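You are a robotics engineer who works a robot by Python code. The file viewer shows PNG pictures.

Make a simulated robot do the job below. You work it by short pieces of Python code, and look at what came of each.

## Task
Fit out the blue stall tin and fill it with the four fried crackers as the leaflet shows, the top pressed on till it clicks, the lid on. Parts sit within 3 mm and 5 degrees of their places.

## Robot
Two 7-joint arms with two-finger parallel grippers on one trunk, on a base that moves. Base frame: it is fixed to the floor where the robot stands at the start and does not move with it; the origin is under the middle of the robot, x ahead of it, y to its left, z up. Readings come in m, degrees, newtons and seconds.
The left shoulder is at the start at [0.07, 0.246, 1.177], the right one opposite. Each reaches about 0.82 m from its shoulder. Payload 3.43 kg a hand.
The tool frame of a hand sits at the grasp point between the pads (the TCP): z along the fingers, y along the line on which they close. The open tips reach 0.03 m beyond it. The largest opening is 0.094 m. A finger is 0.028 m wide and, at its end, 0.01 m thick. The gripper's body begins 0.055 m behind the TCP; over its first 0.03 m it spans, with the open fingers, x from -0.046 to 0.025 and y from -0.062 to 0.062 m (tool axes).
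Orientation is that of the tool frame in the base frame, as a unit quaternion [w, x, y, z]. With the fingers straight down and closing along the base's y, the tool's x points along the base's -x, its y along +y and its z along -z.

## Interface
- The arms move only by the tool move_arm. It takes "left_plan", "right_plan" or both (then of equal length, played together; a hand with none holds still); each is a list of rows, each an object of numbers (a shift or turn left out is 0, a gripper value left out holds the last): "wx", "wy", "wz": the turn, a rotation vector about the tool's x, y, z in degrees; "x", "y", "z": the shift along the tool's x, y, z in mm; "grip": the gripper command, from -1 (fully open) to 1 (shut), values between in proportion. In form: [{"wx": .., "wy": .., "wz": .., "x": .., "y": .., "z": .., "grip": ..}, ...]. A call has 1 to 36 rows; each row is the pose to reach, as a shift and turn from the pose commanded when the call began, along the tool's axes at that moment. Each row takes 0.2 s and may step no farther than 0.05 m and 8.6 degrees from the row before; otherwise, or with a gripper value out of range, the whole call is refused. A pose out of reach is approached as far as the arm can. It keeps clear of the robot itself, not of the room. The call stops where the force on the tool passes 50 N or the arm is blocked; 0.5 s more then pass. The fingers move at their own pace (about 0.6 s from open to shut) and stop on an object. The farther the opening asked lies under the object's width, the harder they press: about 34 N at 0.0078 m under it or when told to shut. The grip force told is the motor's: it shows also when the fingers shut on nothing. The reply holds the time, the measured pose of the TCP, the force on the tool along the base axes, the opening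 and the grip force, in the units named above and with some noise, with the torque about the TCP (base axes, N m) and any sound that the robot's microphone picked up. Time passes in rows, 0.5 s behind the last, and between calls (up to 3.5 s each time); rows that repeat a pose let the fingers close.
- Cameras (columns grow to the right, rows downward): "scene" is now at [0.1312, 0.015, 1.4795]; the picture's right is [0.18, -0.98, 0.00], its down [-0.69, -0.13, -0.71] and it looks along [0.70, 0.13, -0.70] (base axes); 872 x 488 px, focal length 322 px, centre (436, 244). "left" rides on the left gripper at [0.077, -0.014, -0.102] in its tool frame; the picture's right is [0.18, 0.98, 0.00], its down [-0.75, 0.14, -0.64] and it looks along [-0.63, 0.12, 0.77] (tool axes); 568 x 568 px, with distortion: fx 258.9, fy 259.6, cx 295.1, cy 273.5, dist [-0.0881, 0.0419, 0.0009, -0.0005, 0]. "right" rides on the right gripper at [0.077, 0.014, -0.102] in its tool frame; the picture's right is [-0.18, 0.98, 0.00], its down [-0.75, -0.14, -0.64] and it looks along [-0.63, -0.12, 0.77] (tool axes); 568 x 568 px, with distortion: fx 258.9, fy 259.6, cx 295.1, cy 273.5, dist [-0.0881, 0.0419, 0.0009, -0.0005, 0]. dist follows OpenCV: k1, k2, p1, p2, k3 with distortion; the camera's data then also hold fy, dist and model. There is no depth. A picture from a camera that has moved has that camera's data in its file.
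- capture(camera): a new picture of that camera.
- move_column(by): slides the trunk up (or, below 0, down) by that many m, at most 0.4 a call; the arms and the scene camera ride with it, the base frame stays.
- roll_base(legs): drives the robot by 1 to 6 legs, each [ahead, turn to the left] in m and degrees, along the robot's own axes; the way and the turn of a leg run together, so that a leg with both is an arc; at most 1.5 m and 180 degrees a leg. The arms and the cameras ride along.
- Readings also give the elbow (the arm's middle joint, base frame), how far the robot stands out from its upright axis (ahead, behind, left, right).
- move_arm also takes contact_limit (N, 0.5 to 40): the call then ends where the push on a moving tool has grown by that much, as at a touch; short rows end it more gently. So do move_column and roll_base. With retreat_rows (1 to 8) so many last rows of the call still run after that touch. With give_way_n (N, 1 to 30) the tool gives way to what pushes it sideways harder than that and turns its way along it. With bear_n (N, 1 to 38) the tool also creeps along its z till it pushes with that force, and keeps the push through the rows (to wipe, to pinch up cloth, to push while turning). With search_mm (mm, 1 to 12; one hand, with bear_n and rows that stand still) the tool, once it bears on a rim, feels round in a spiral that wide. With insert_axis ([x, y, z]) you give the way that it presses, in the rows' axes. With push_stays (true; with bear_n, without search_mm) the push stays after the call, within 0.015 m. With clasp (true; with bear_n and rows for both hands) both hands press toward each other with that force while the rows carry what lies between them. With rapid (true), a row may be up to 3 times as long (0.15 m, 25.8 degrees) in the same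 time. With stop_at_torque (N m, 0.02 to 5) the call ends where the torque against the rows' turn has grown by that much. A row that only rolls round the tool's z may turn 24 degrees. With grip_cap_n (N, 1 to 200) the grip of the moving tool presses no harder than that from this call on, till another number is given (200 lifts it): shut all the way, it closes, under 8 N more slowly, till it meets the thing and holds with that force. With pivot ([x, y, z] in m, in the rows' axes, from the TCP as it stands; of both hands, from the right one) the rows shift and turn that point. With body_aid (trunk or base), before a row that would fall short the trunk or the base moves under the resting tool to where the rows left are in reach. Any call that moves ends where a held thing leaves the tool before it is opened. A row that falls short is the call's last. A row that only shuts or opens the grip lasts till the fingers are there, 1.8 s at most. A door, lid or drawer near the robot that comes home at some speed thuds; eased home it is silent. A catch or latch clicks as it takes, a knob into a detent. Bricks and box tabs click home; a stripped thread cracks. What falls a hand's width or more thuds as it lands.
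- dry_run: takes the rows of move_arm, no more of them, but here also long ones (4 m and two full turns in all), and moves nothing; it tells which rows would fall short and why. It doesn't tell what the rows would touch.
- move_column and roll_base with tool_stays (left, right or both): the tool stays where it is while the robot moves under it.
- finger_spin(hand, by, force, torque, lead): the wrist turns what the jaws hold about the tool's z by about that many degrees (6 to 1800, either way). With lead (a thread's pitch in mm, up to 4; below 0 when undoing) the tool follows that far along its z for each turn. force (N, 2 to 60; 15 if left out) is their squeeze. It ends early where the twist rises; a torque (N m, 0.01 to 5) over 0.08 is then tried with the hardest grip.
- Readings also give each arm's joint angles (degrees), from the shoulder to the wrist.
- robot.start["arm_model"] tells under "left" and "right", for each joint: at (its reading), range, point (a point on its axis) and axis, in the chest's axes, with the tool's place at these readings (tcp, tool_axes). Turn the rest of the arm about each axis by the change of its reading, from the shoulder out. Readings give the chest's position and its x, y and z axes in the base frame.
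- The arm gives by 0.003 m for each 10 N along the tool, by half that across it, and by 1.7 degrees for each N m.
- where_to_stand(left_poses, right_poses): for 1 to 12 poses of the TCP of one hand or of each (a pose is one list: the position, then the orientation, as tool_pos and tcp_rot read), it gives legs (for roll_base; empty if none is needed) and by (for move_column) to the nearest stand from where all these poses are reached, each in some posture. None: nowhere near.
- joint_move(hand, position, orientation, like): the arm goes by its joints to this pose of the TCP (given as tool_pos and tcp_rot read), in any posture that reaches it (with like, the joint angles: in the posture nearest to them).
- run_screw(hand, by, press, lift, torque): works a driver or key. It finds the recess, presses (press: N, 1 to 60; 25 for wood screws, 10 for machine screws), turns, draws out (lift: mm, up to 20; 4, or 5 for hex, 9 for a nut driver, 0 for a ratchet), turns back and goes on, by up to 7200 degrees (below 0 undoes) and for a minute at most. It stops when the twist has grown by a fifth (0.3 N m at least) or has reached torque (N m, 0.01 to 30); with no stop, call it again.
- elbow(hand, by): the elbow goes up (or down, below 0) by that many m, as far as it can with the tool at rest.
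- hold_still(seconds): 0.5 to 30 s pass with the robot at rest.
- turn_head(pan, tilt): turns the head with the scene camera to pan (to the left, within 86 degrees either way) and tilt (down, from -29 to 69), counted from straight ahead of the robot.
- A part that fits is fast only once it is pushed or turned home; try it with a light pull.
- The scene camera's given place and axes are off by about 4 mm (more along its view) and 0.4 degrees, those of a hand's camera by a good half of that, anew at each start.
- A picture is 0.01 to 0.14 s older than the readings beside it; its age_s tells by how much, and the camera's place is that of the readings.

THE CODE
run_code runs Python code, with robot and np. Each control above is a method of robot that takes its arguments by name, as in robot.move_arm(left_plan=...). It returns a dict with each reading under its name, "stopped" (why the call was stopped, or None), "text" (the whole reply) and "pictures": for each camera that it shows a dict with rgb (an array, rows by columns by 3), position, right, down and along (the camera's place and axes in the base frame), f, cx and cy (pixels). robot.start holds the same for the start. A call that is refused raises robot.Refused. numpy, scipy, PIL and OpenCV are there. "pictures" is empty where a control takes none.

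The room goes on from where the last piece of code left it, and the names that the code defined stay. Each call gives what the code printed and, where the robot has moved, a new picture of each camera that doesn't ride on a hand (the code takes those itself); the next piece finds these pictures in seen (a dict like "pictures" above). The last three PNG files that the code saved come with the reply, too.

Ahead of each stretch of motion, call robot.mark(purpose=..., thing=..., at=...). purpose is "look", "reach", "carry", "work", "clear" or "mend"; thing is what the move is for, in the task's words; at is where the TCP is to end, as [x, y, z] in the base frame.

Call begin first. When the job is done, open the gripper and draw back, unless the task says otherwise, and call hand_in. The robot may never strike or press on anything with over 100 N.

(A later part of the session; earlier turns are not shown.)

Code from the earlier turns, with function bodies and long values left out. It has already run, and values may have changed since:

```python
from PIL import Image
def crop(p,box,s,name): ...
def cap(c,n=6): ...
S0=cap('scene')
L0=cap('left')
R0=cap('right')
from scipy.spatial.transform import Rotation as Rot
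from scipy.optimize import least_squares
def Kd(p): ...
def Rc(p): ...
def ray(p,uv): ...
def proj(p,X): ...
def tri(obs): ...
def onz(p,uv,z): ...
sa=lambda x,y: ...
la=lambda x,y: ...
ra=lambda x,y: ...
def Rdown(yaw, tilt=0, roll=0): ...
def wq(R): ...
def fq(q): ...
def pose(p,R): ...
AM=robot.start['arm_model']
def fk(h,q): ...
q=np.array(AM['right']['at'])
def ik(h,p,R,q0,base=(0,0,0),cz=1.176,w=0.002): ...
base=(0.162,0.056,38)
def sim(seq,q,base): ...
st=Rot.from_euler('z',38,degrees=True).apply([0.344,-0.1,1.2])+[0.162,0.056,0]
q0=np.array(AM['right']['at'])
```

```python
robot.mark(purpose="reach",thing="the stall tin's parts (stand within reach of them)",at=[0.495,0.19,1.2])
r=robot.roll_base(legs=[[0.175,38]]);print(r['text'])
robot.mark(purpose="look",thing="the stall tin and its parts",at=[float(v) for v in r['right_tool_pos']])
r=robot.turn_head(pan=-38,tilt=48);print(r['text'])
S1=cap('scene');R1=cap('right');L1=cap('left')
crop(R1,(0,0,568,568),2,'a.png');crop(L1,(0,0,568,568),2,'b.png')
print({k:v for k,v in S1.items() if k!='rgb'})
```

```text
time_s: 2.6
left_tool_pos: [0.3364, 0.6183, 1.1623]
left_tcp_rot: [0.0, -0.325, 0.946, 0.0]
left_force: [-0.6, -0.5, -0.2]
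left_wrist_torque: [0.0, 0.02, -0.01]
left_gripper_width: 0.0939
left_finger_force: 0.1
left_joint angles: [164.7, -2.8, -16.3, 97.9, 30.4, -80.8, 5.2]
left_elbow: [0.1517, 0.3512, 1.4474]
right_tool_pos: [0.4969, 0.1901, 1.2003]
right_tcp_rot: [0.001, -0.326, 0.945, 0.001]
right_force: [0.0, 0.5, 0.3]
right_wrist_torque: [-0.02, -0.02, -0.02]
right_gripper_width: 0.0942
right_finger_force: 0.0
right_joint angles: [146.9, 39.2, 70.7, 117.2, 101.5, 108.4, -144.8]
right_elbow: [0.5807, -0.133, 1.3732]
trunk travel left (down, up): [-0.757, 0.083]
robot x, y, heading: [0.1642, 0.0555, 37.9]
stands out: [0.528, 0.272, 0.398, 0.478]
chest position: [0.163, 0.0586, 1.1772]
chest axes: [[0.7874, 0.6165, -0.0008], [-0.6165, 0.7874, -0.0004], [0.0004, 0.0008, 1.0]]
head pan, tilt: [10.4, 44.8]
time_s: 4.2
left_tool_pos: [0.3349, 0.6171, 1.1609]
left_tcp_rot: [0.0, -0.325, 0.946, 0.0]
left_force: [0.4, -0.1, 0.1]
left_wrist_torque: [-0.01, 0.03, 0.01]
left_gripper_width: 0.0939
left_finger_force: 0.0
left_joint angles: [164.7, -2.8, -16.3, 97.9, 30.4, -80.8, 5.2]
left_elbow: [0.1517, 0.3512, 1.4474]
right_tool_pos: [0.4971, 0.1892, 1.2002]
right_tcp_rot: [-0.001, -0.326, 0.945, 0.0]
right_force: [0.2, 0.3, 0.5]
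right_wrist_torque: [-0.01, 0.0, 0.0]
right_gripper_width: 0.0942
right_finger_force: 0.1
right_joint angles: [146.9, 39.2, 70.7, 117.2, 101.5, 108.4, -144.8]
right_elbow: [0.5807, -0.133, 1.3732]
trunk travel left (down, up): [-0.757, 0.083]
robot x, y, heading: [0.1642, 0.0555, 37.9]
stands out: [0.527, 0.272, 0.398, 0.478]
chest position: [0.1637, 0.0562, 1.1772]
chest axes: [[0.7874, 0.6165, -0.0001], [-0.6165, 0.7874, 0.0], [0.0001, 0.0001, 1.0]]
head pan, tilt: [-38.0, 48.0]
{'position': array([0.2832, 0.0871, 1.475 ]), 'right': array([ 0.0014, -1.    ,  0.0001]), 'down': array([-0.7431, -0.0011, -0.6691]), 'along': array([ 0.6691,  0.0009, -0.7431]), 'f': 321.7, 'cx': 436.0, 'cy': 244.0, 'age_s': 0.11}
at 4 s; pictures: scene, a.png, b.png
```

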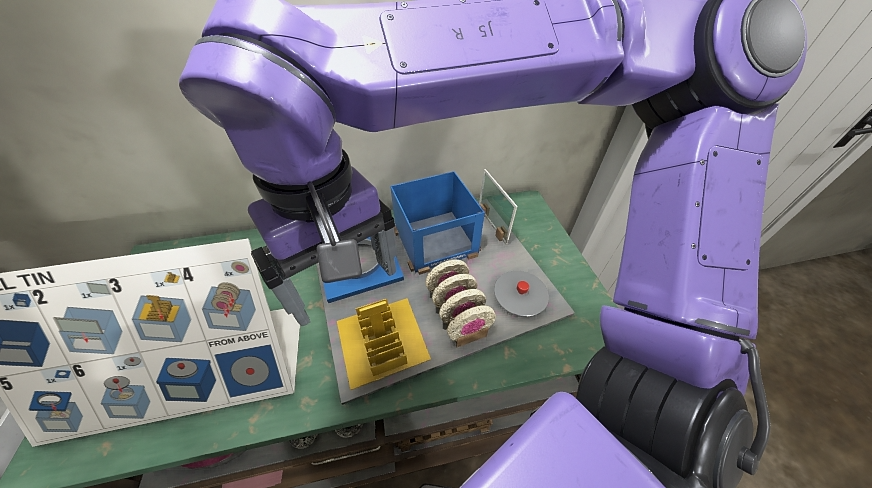

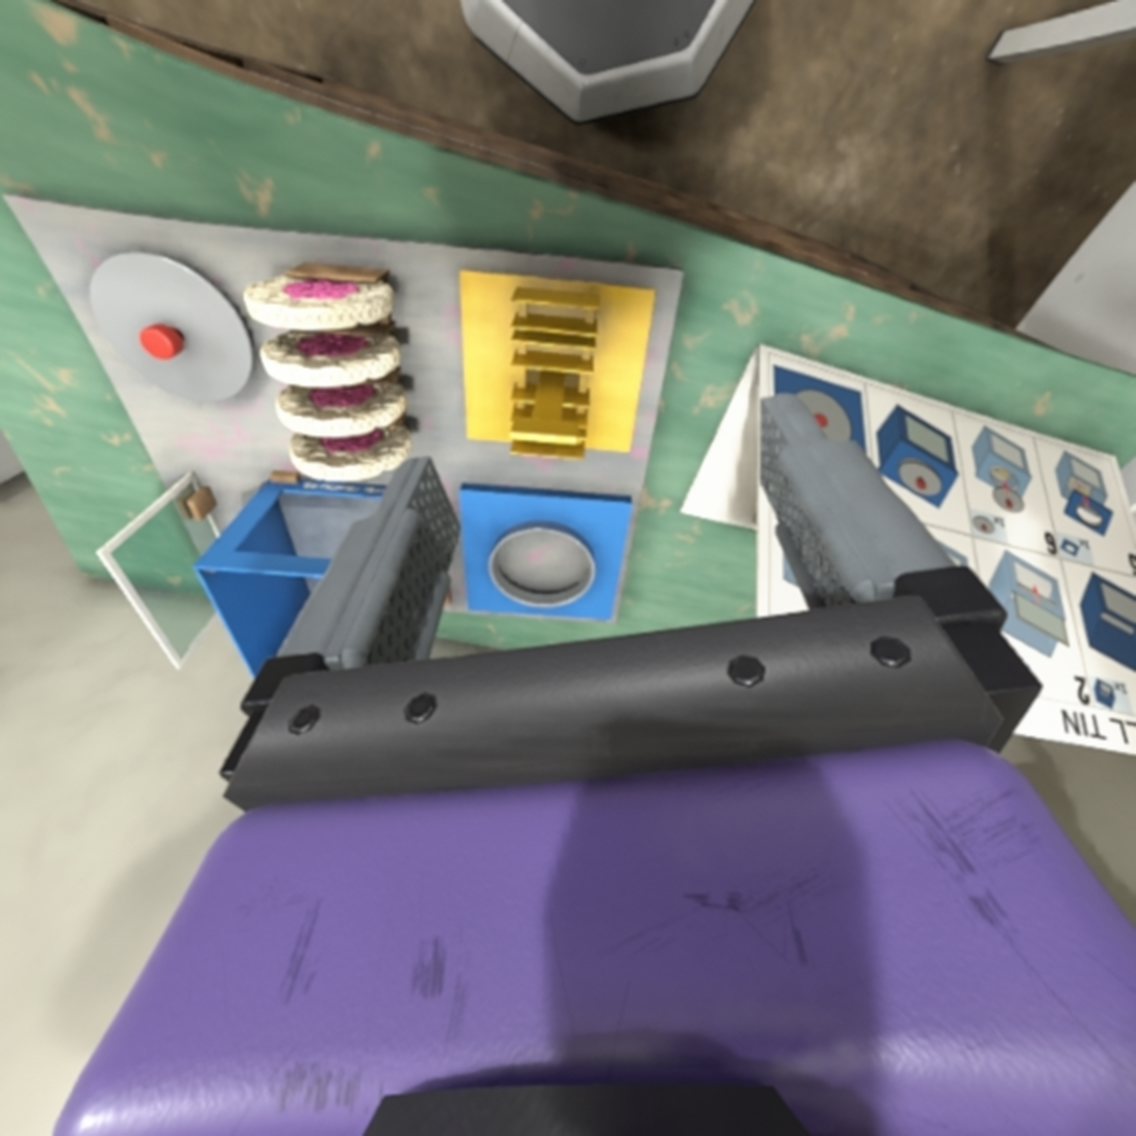

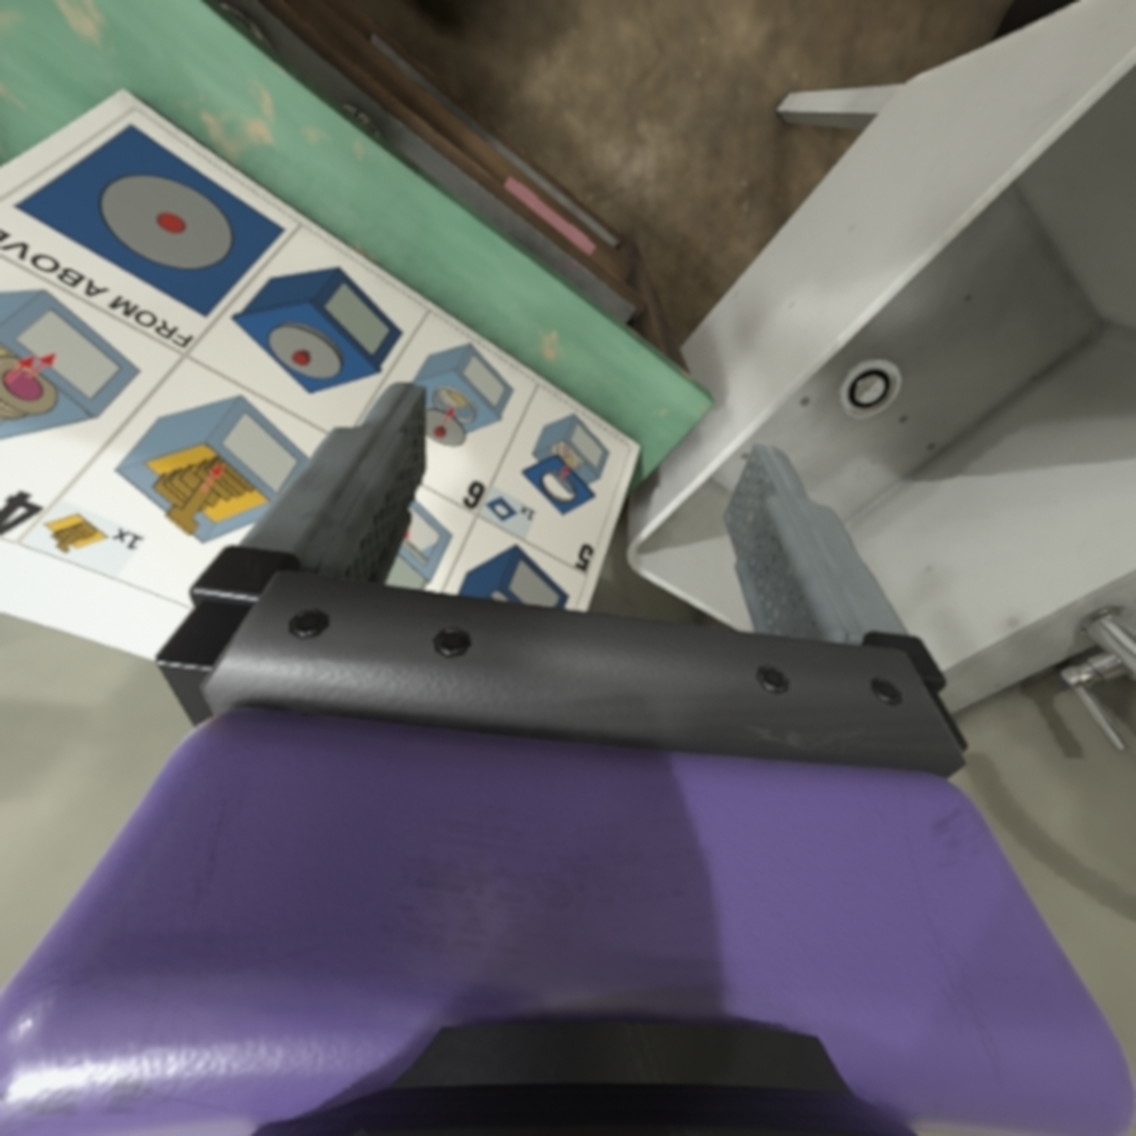

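```python
crop(S1,(0,235,300,450),5,'a.png')
crop(S1,(380,160,530,290),9,'b.png')
im=Image.fromarray(L1['rgb']).crop((0,30,330,330)).resize((1320,1200),Image.LANCZOS).rotate(205,Image.BICUBIC);im.save('c.png')
rs=[robot.capture(camera='right') for i in range(4)]
for r in rs: print(r.get('right_tool_pos'),r.get('right_tcp_rot'),r['pictures']['right']['position'],r['pictures']['right']['along'])
```

```text
None None [0.4285 0.1545 1.3017] [ 0.5698  0.2964 -0.7665]
None None [0.4285 0.1545 1.3017] [ 0.5698  0.2964 -0.7665]
None None [0.4285 0.1545 1.3017] [ 0.5698  0.2964 -0.7665]
None None [0.4285 0.1545 1.3017] [ 0.5698  0.2964 -0.7665]
at 4 s; pictures: a.png, b.png, c.png
```

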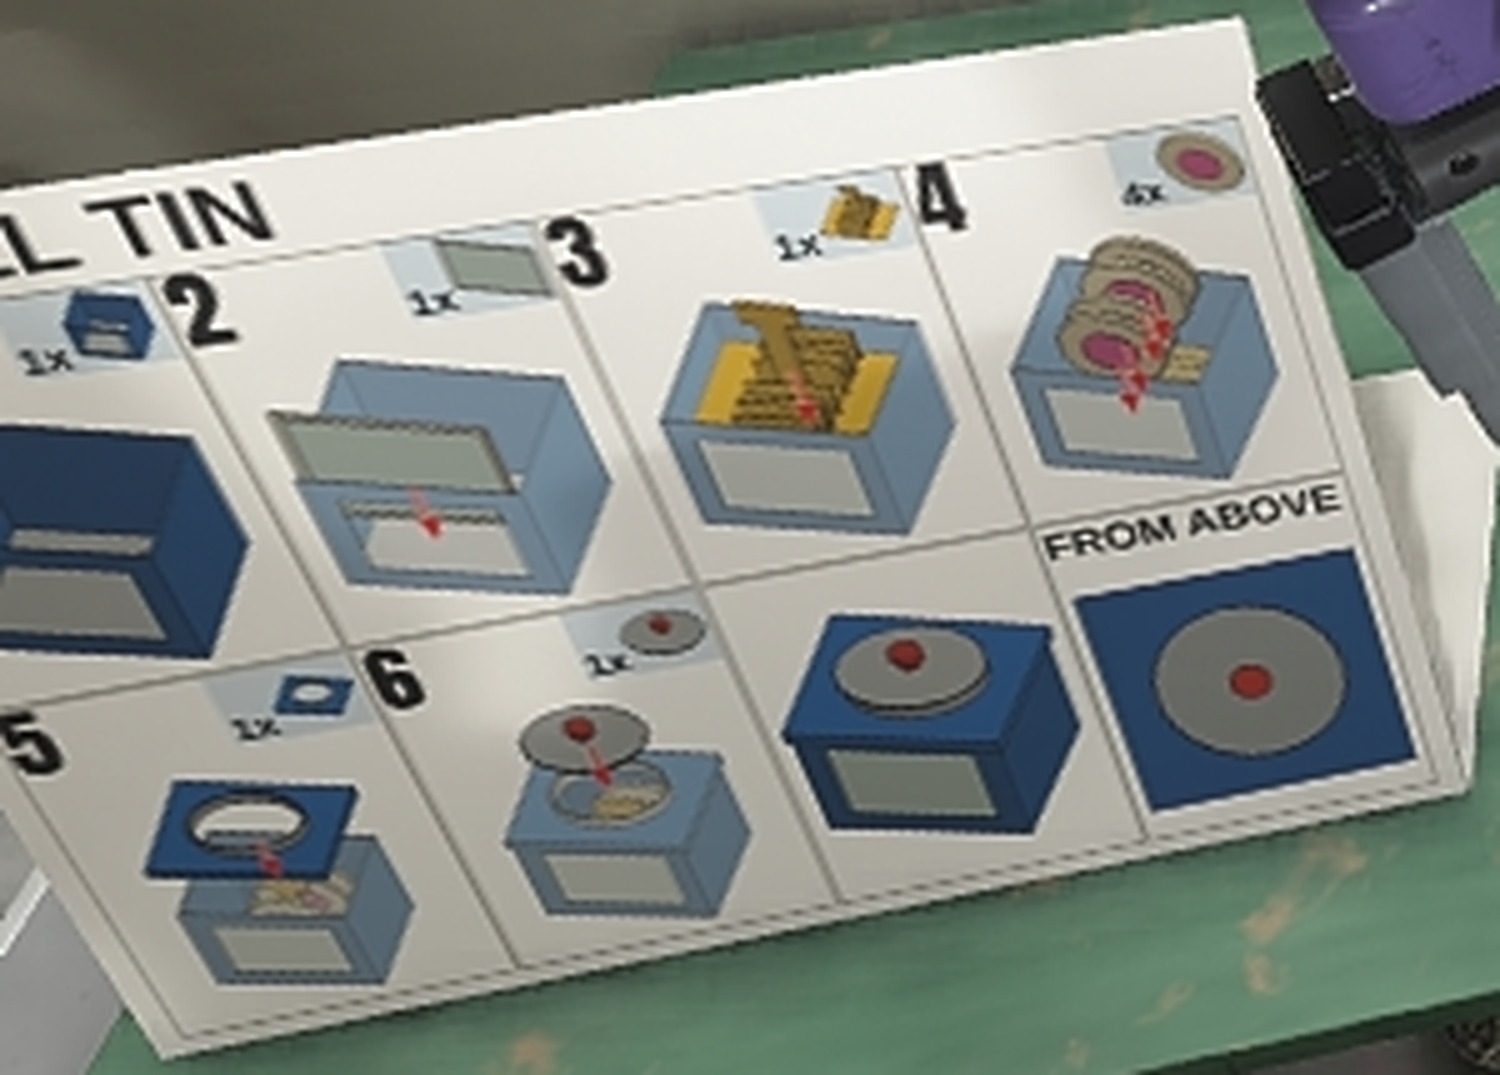

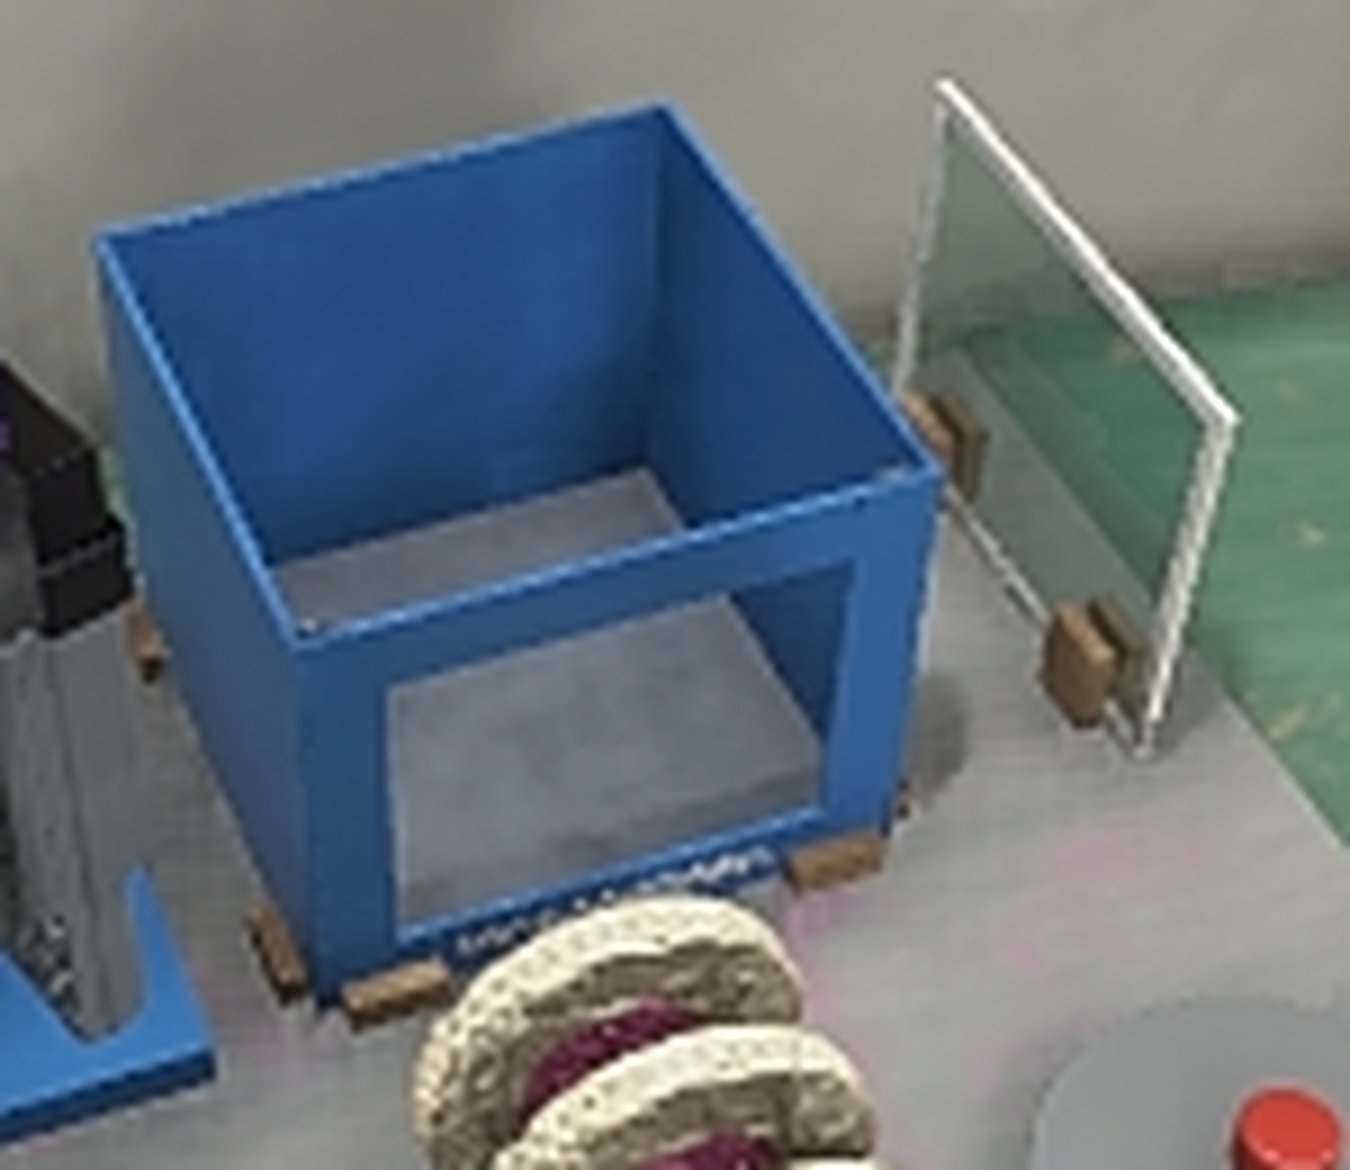

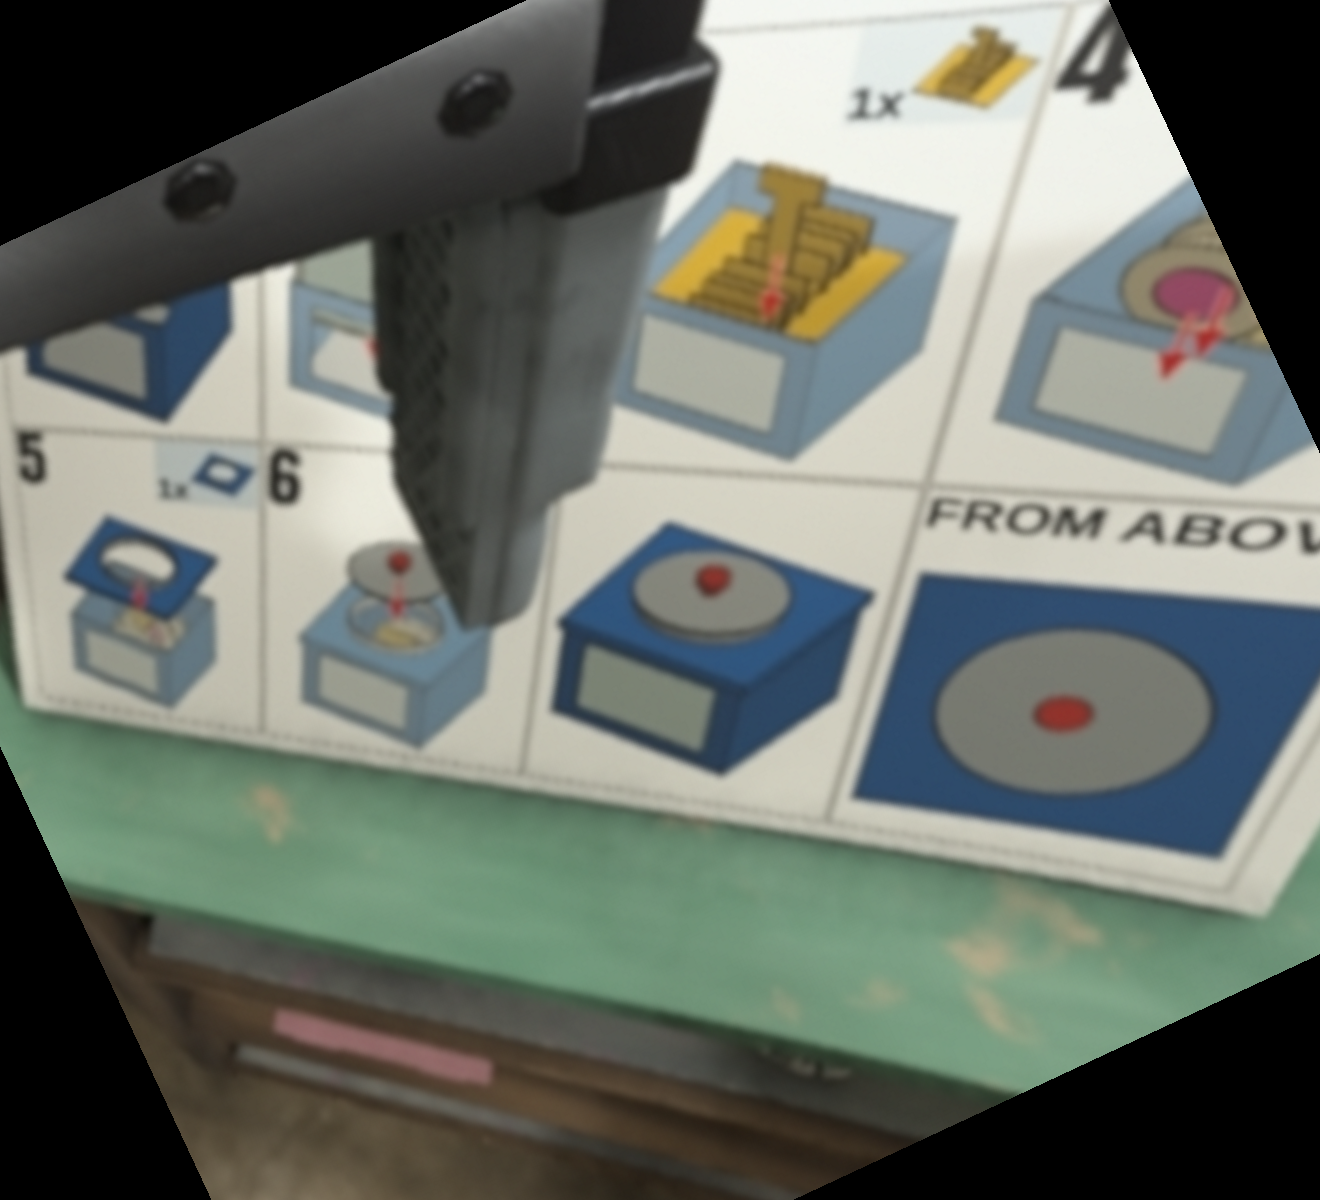

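```python
from scipy.spatial.transform import Slerp
from scipy.interpolate import CubicSpline, PchipInterpolator
LOG=[]   # (reading pos, reading quat, cam pos, cam R)
LOG.append((robot.start['right_tool_pos'],robot.start['right_tcp_rot'],R0['position'],Rc(R0)))
LOG.append(([0.4969,0.1901,1.2003],[0.001,-0.326,0.945,0.001],R1['position'],Rc(R1)))
LOG.append(([0.4971,0.1892,1.2002],[-0.001,-0.326,0.945,0.0],R1['position'],Rc(R1)))
def mount():
    Rm=Rot.concatenate([fq(q).inv()*Rot.from_matrix(C) for _,q,_,C in LOG]).mean()
    ts=np.array([(Rot.from_matrix(C)*Rm.inv()).inv().apply(np.array(c)-np.array(p)) for p,q,c,C in LOG])
    return ts.mean(0),Rm,ts.std(0)
def tcp_of(p):
    t,Rm,_=mount();R=Rot.from_matrix(Rc(p))*Rm.inv();return np.array(p['position'])-R.apply(t),R
def now(): return tcp_of(robot.capture(camera='right')['pictures']['right'])
def g_of(w): return float(np.clip(1-2*w/0.094,-1,1))
GR=[-1.0]
def rows_from(ps,Rs,gs,start):
    p0,R0_=start;rows=[]
    for p,R,g in zip(ps,Rs,gs):
        d=R0_.inv().apply(np.array(p)-p0)*1000;w=np.degrees((R0_.inv()*R).as_rotvec())
        row=dict(x=float(d[0]),y=float(d[1]),z=float(d[2]),wx=float(w[0]),wy=float(w[1]),wz=float(w[2]))
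        if g is not None: row['grip']=float(g)
        rows.append(row)
    return rows
def path(wps,start,v=0.04,wv=7.8,rad=0.03,nmin=2):
    # wps: list of (p,R); rounded corners, eased speed
    ps=[start[0]]+[np.array(w[0],float) for w in wps];Rs=[start[1]]+[w[1] for w in wps]
    L=[max(np.linalg.norm(ps[i+1]-ps[i])/v,np.degrees((Rs[i].inv()*Rs[i+1]).magnitude())/wv,1e-3) for i in range(len(wps))]
    s=np.r_[0,np.cumsum(L)];sl=Slerp(s,Rot.concatenate(Rs));ps=np.array(ps)
    def P(u):
        k=min(rad/v,u,s[-1]-u);uu=u+np.linspace(-k,k,15)
        return np.array([np.interp(uu,s,ps[:,j]).mean() for j in range(3)])
    n=nmin
    while True:
        i=np.arange(n);sp=np.minimum(1,np.minimum((i+0.7)/2.2,(n-1-i+0.55)/2.5))
        if sp.sum()>=s[-1]:break
        n+=1
    u=np.minimum(np.cumsum(sp)/sp.sum()*s[-1],s[-1])
    return [P(x) for x in u],[sl(x) for x in u]
def show(r):
    print('t',r['time_s'],'stop',r['stopped'],'pos',r['right_tool_pos'],'F',r['right_force'],'T',r['right_wrist_torque'],'w',r['right_gripper_width'],'gf',r['right_finger_force'],'q',r['right_joint angles'])
    known=('time_s','left_','right_tool_pos','right_tcp_rot','right_force:','right_wrist_torque','right_gripper_width','right_finger_force','right_joint','right_elbow','trunk travel','robot x','stands out','chest ','head pan')
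    for l in r['text'].split('\n'):
        if not l.startswith(known): print('  >>',l)
def run(rows,**kw):
    r=robot.move_arm(right_plan=rows,**kw);show(r)
    p=r['pictures'].get('right') or robot.capture(camera='right')['pictures']['right']
    LOG.append((r['right_tool_pos'],r['right_tcp_rot'],p['position'],Rc(p)))
    return r
def go(wps,grip=None,gspan=(0,1),hold=0,dry=False,v=0.04,wv=7.8,rad=0.03,nmin=2,**kw):
    st=now();ps,Rs=path(wps,st,v,wv,rad,nmin);n=len(ps)
    if grip is None: gs=[None]*n
    else: gs=[GR[0]+(grip-GR[0])*float(np.clip(((i+1)/n-gspan[0])/(gspan[1]-gspan[0]),0,1)) for i in range(n)]
    rows=rows_from(ps,Rs,gs,st);rows+= [rows[-1]]*hold
    if dry:
        print(len(rows),robot.dry_run(right_plan=rows)['text']);return
    if grip is not None: GR[0]=grip
    r=run(rows,**kw);p,R=now();print('  err mm',(p-ps[-1])*1000,'deg',np.degrees((R*Rs[-1].inv()).as_rotvec()));return r
def mark(pu,th,at): robot.mark(purpose=pu,thing=th,at=[float(x) for x in at])
print(mount()[0],mount()[2],now())
go([((0.62,0.15,1.11),Rdown(-45))],dry=True)
mark('reach','the window pane',(0.92,-0.07,1.0))
r=go([((0.62,0.15,1.11),Rdown(-45))])
print(r['pictures'].keys())
R2=cap('right');S2=cap('scene');crop(R2,(0,0,568,400),2.5,'a.png')
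```

```text
[ 0.0752  0.0146 -0.1012] [0.0004 0.0003 0.0005] (array([0.4968, 0.1895, 1.2006]), Rotation.from_matrix(array([[-0.7869, -0.6171,  0.001 ],
                            [-0.6171,  0.7869,  0.0002],
                            [-0.0009, -0.0005, -1.    ]])))
13 every row is in reach
t 7.4 stop None pos [0.6202, 0.1495, 1.1108] F [-0.1, 0.1, 0.2] T [-0.02, 0.05, 0.02] w 0.0942 gf 0.1 q [143.2, 53.0, 52.7, 118.7, 88.7, 101.0, -74.2]
  >> right joints allow a turn about the tool's z of: [240.0, -90.0]
  err mm [-0.6863  0.7331 -0.5437] deg [ 0.1551  0.3023 -0.204 ]
dict_keys([])
at 7 s; pictures: scene, a.png
```

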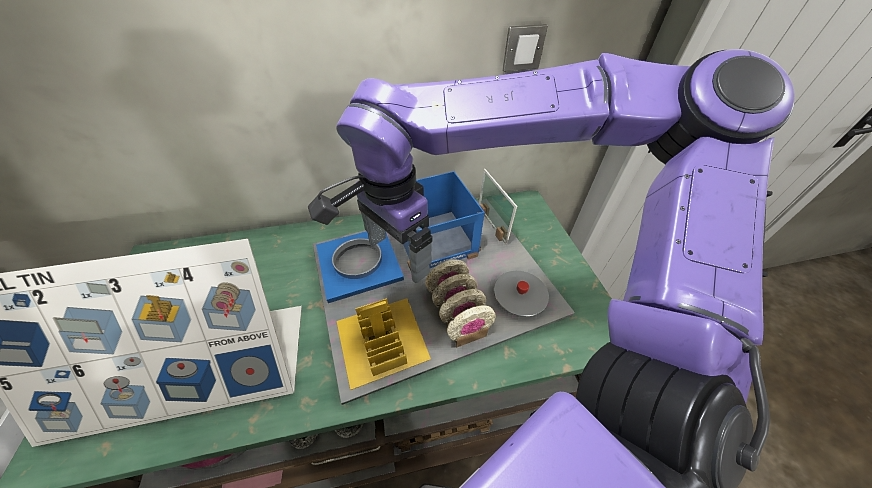

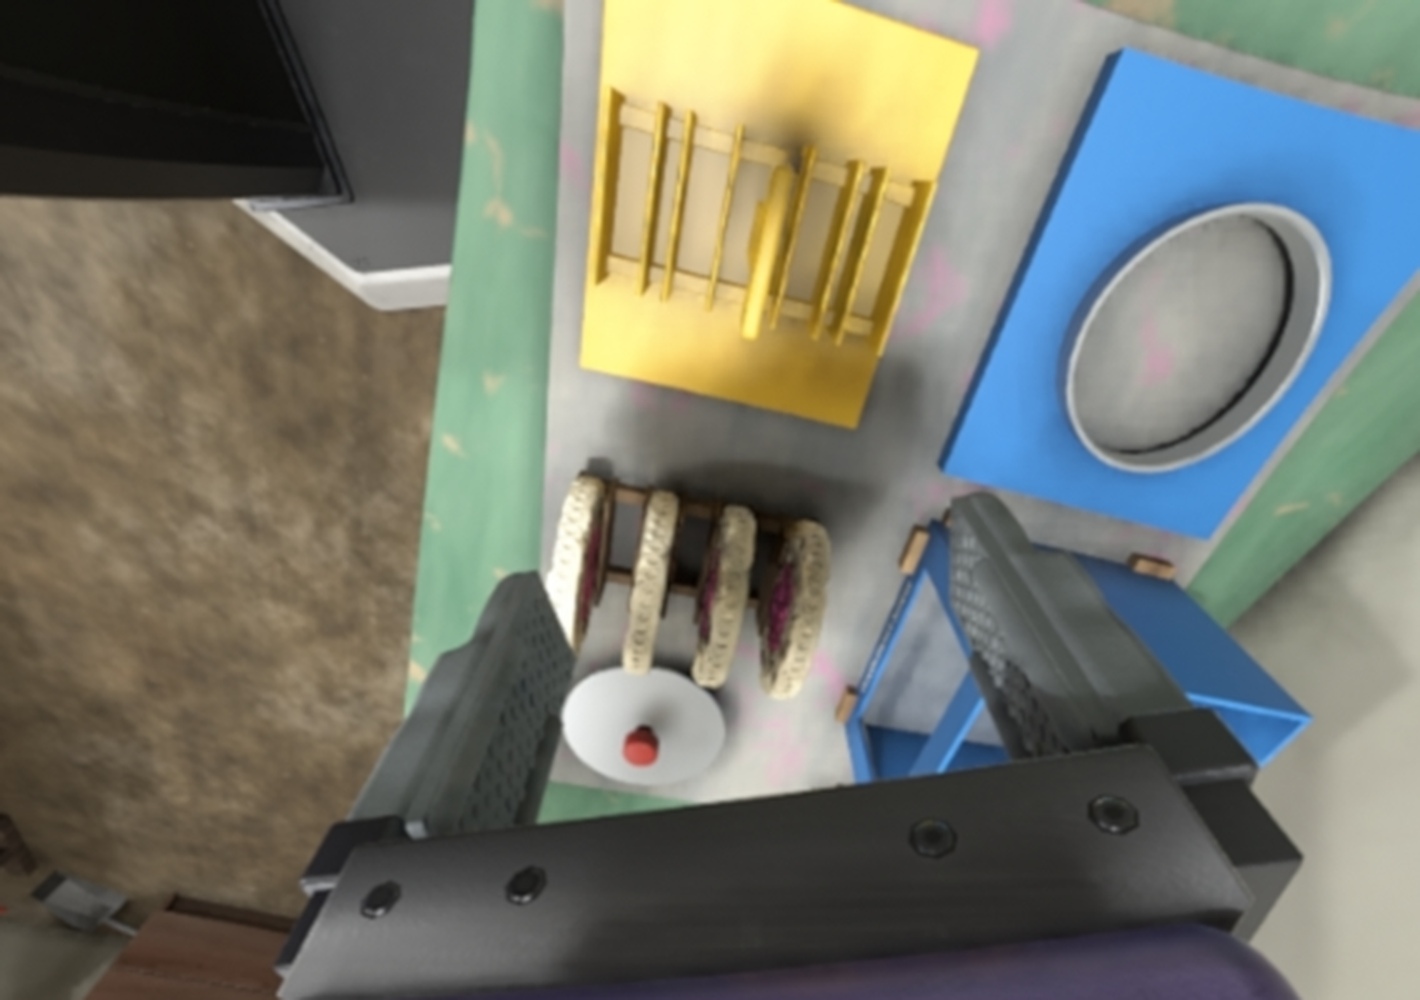

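```python
r=go([((0.84,0.055,1.08),Rdown(-120))])
R3=cap('right');S3=cap('scene');crop(R3,(0,0,568,400),2.5,'a.png')
```

```text
t 10.3 stop None pos [0.8411, 0.0557, 1.0818] F [-0.4, 0.3, -0.1] T [-0.01, -0.01, -0.01] w 0.0942 gf 0.0 q [136.8, 57.8, 40.9, 84.6, 80.9, 103.6, -39.0]
  >> right joints allow a turn about the tool's z of: [210.0, -130.0]
  err mm [0.4866 0.5622 0.8381] deg [-0.2614  0.0525  0.26  ]
at 10 s; pictures: scene, a.png
```

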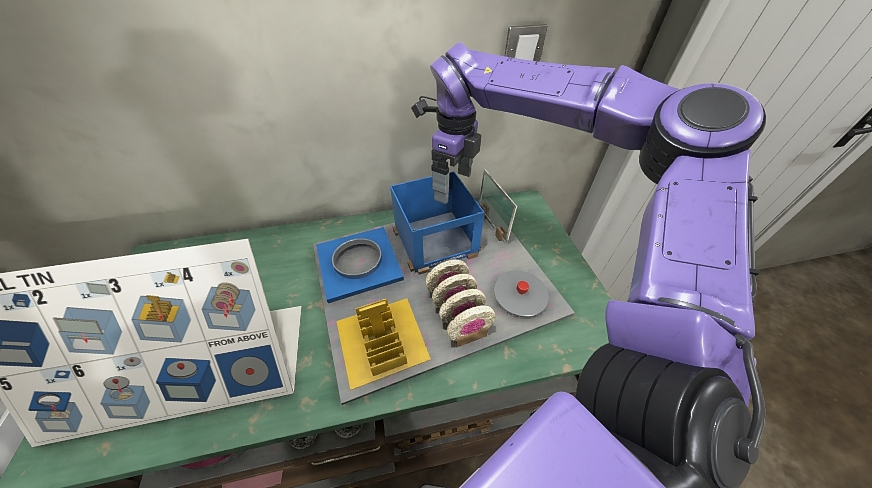

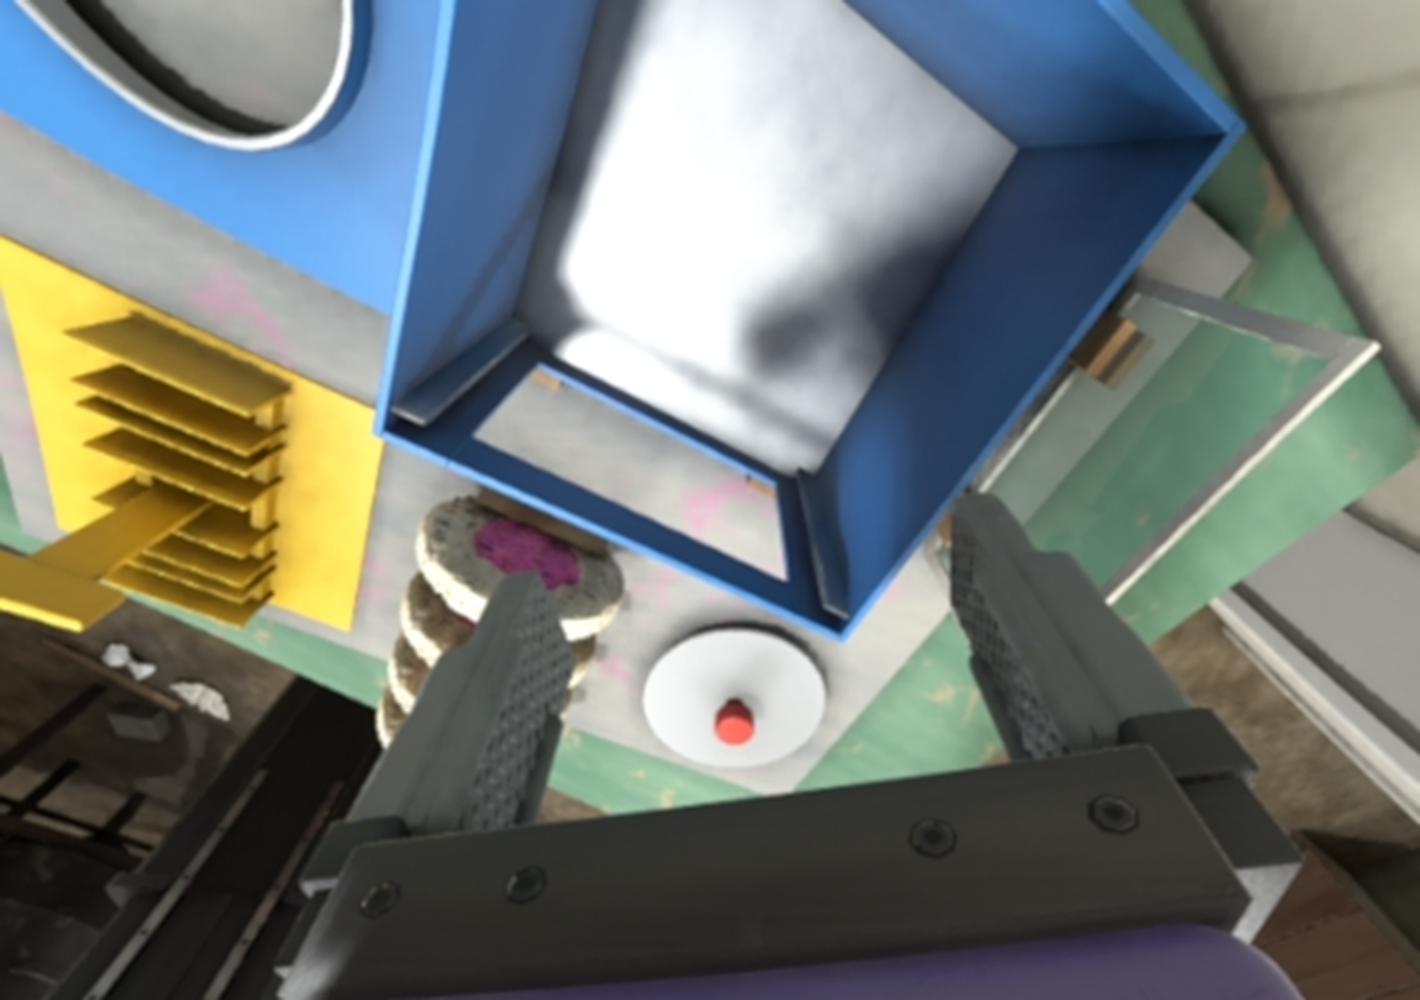

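```python
s1=lambda x,y:(S1,(380+x/9,160+y/9)); r1=lambda x,y:(R1,(x/2,y/2)); r2=lambda x,y:(R2,(x/2.5,y/2.5)); r3=lambda x,y:(R3,(x/2.5,y/2.5))
for p in (S0,S1,S2,S3):p['cam']='scene'
for p in (R0,R1,R2,R3):p['cam']='right'
for p in (L0,L1):p['cam']='left'
_cap=cap
def cap(c,n=4):
    p=_cap(c,n);p['cam']=c;return p
OBS=dict(FL=[sa(565,322),s1(297,648),r3(373,433)],FR=[sa(954,276),s1(943,468),r3(845,643),r1(196,566),la(256,908)],BR=[sa(838,77),s1(665,99),r3(1246,127)],BL=[sa(499,115),s1(94,238),r2(1312,716)],
 pF=[sa(1139,272),s1(1234,418),r1(99,553),la(105,915)],pB=[sa(1010,85),s1(944,80),r1(178,669),r3(1378,345)],
 knob=[sa(1113,685),la(95,512),ra(648,601),r1(158,343),r2(641,752),r3(735,726)],
 yBL=[sa(131,731),la(1041,482),ra(1008,485),r1(628,452),r2(979,49)],yBR=[sa(499,676),r1(468,440),r2(857,429)],yFR=[sa(565,965),la(543,213),r1(460,270),r2(580,366),r3(350,631)],
 yFL=[sa(145,1035),la(932,119),ra(995,367),r1(655,289)],bFL=[sa(92,1085),la(972,56),ra(1014,339),r1(683,270)],
 tFL=[sa(102,628),la(1090,587),r1(632,502),r2(1126,48)],tBR=[sa(443,336),r1(468,611),r2(1210,539)])
def cor(p,C):
    c=C[p['cam']];q=dict(p);R=Rc(p);q['position']=np.array(p['position'])+R@c[:3];M=R@Rot.from_rotvec(c[3:6]).as_matrix()
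    q['right'],q['down'],q['along']=M.T;return q
names=list(OBS);X0=np.array([tri(OBS[n])[0] for n in names])
sig=np.r_[[.004,.004,.006],[.007]*3,[.0025]*3,[.005]*3,[.0025]*3,[.005]*3]
def unpack(x): return dict(scene=x[:6],right=x[6:12],left=x[12:18])
def f(x):
    C=unpack(x);X=x[18:].reshape(-1,3);res=[x[:18]/sig*0.4]
    for n,Xi in zip(names,X):
        for p,uv in OBS[n]: res.append(proj(cor(p,C),Xi)[0]-uv)
    return np.concatenate(res)
s=least_squares(f,np.r_[np.zeros(18),X0.ravel()],x_scale=1e-3)
CAL=unpack(s.x);print(CAL,np.sqrt(np.mean(s.fun[18:]**2)))
for n in names: print(n,*tri([(cor(p,CAL),uv) for p,uv in OBS[n]]))
print(mount()[0],mount()[0]+mount()[1].apply(CAL['right'][:3]))
crop(R3,(135,115,235,200),12,'a.png');crop(R3,(290,175,380,270),12,'b.png')
```

```text
{'scene': array([-0.0035, -0.0028,  0.0128,  0.0112, -0.0016,  0.0014]), 'right': array([-0.0036, -0.0026, -0.0031, -0.0019,  0.0039,  0.0067]), 'left': array([-0.0005, -0.0005, -0.0016, -0.0049,  0.0054, -0.0029])} 0.35614669934104154
FL [0.768  0.1409 0.9904] [array([0.3, 0.3]), array([-0.3, -0.3]), array([-0.2,  0.1])]
FR [ 0.8294 -0.0149  0.9899] [array([0.2, 0.3]), array([-0.5,  0.2]), array([-0.5, -0.8]), array([-0.9,  0.3]), array([-0.3,  0.3])]
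BR [0.9841 0.0473 0.9912] [array([ 0.3, -0.2]), array([-0.1,  0.1]), array([-0.7, -0.6])]
BL [0.9276 0.2036 0.986 ] [array([0. , 0.2]), array([-0. ,  0.1]), array([0.4, 0.4])]
pF [ 0.8595 -0.0935  0.9815] [array([0.1, 0.1]), array([-0.3, -0.3]), array([-0.4, -0.5]), array([0.1, 0.1])]
pB [ 1.0078 -0.0345  0.982 ] [array([-0.1, -0.2]), array([-0.2, -0.1]), array([-0.2, -0.7]), array([ 0.9, -0. ])]
knob [ 0.704  -0.0992  0.8849] [array([0.4, 0.5]), array([ 0.3, -0. ]), array([-0. ,  0.3]), array([ 0.5, -0.1]), array([0.9, 0.2]), array([-0.5,  0.6])]
yBL [0.6332 0.3023 0.857 ] [array([ 0.2, -0.5]), array([-0.2,  0.1]), array([ 0.1, -0.7]), array([ 0.4, -0.1]), array([0.2, 0.7])]
yBR [0.6922 0.1574 0.8551] [array([-0.1, -0.2]), array([ 0. , -0.5]), array([0.3, 0.2])]
yFR [0.5528 0.1012 0.8522] [array([0.3, 0.2]), array([ 0.5, -0.2]), array([-0., -0.]), array([0.8, 0.9]), array([-0.8,  0.2])]
yFL [0.4942 0.2474 0.8561] [array([ 0.1, -0.4]), array([-0.4, -0.1]), array([-0.2, -0.7]), array([0.3, 0.6])]
bFL [0.4722 0.2599 0.8528] [array([ 0.2, -0.1]), array([-0.3,  0. ]), array([ 0.3, -0.7]), array([-0.1,  0.6])]
tFL [0.6787 0.3315 0.8657] [array([-0.1,  0. ]), array([0.1, 0.2]), array([-0.1,  0.1]), array([-0.8,  0.4])]
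tBR [0.9111 0.2336 0.8642] [array([-0.1, -0.2]), array([ 0.1, -0.6]), array([0.5, 0.4])]
[ 0.0756  0.0145 -0.1005] [ 0.0802  0.0117 -0.1012]
at 10 s; pictures: a.png, b.png
```

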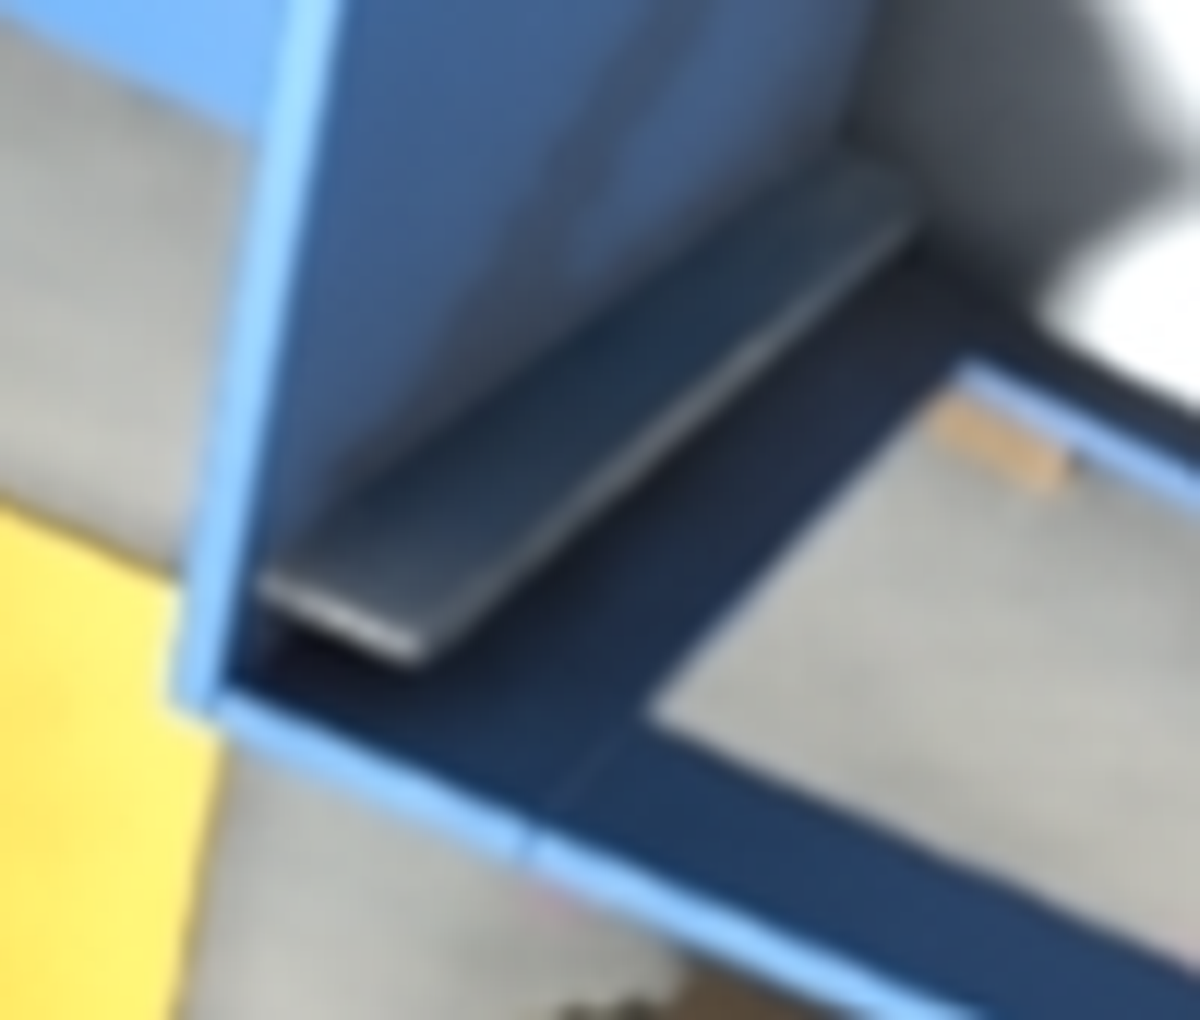

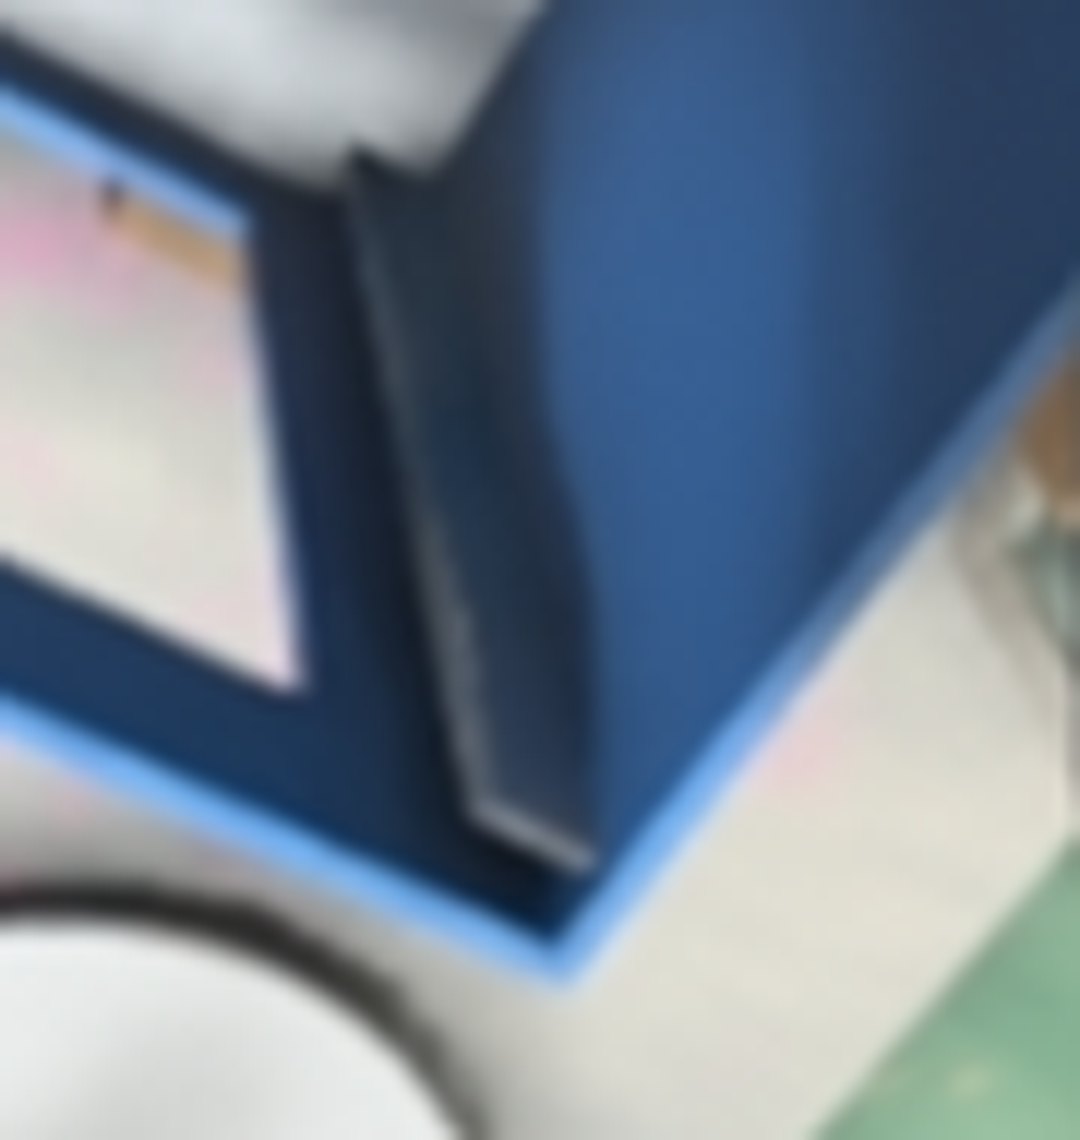

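```python
mark('reach','the window pane',(0.933,-0.064,1.0))
r=go([((0.932,-0.064,1.05),Rdown(-158.3))],grip=g_of(0.036))
R4=cap('right');S4=cap('scene');crop(R4,(0,0,568,400),2.5,'a.png')
print(mount()[0],mount()[2])
```

```text
t 12.3 stop None pos [0.932, -0.0652, 1.0522] F [0.0, -0.8, 0.4] T [-0.01, 0.01, -0.01] w 0.0359 gf 0.0 q [130.2, 61.5, 37.8, 62.4, 81.2, 102.5, -24.0]
  >> right joints allow a turn about the tool's z of: [190.0, -140.0]
  err mm [0.6402 0.8867 1.4337] deg [ 0.1691 -0.142  -0.1974]
[ 0.0759  0.0142 -0.1003] [0.001  0.0008 0.0009]
at 12 s; pictures: scene, a.png
```

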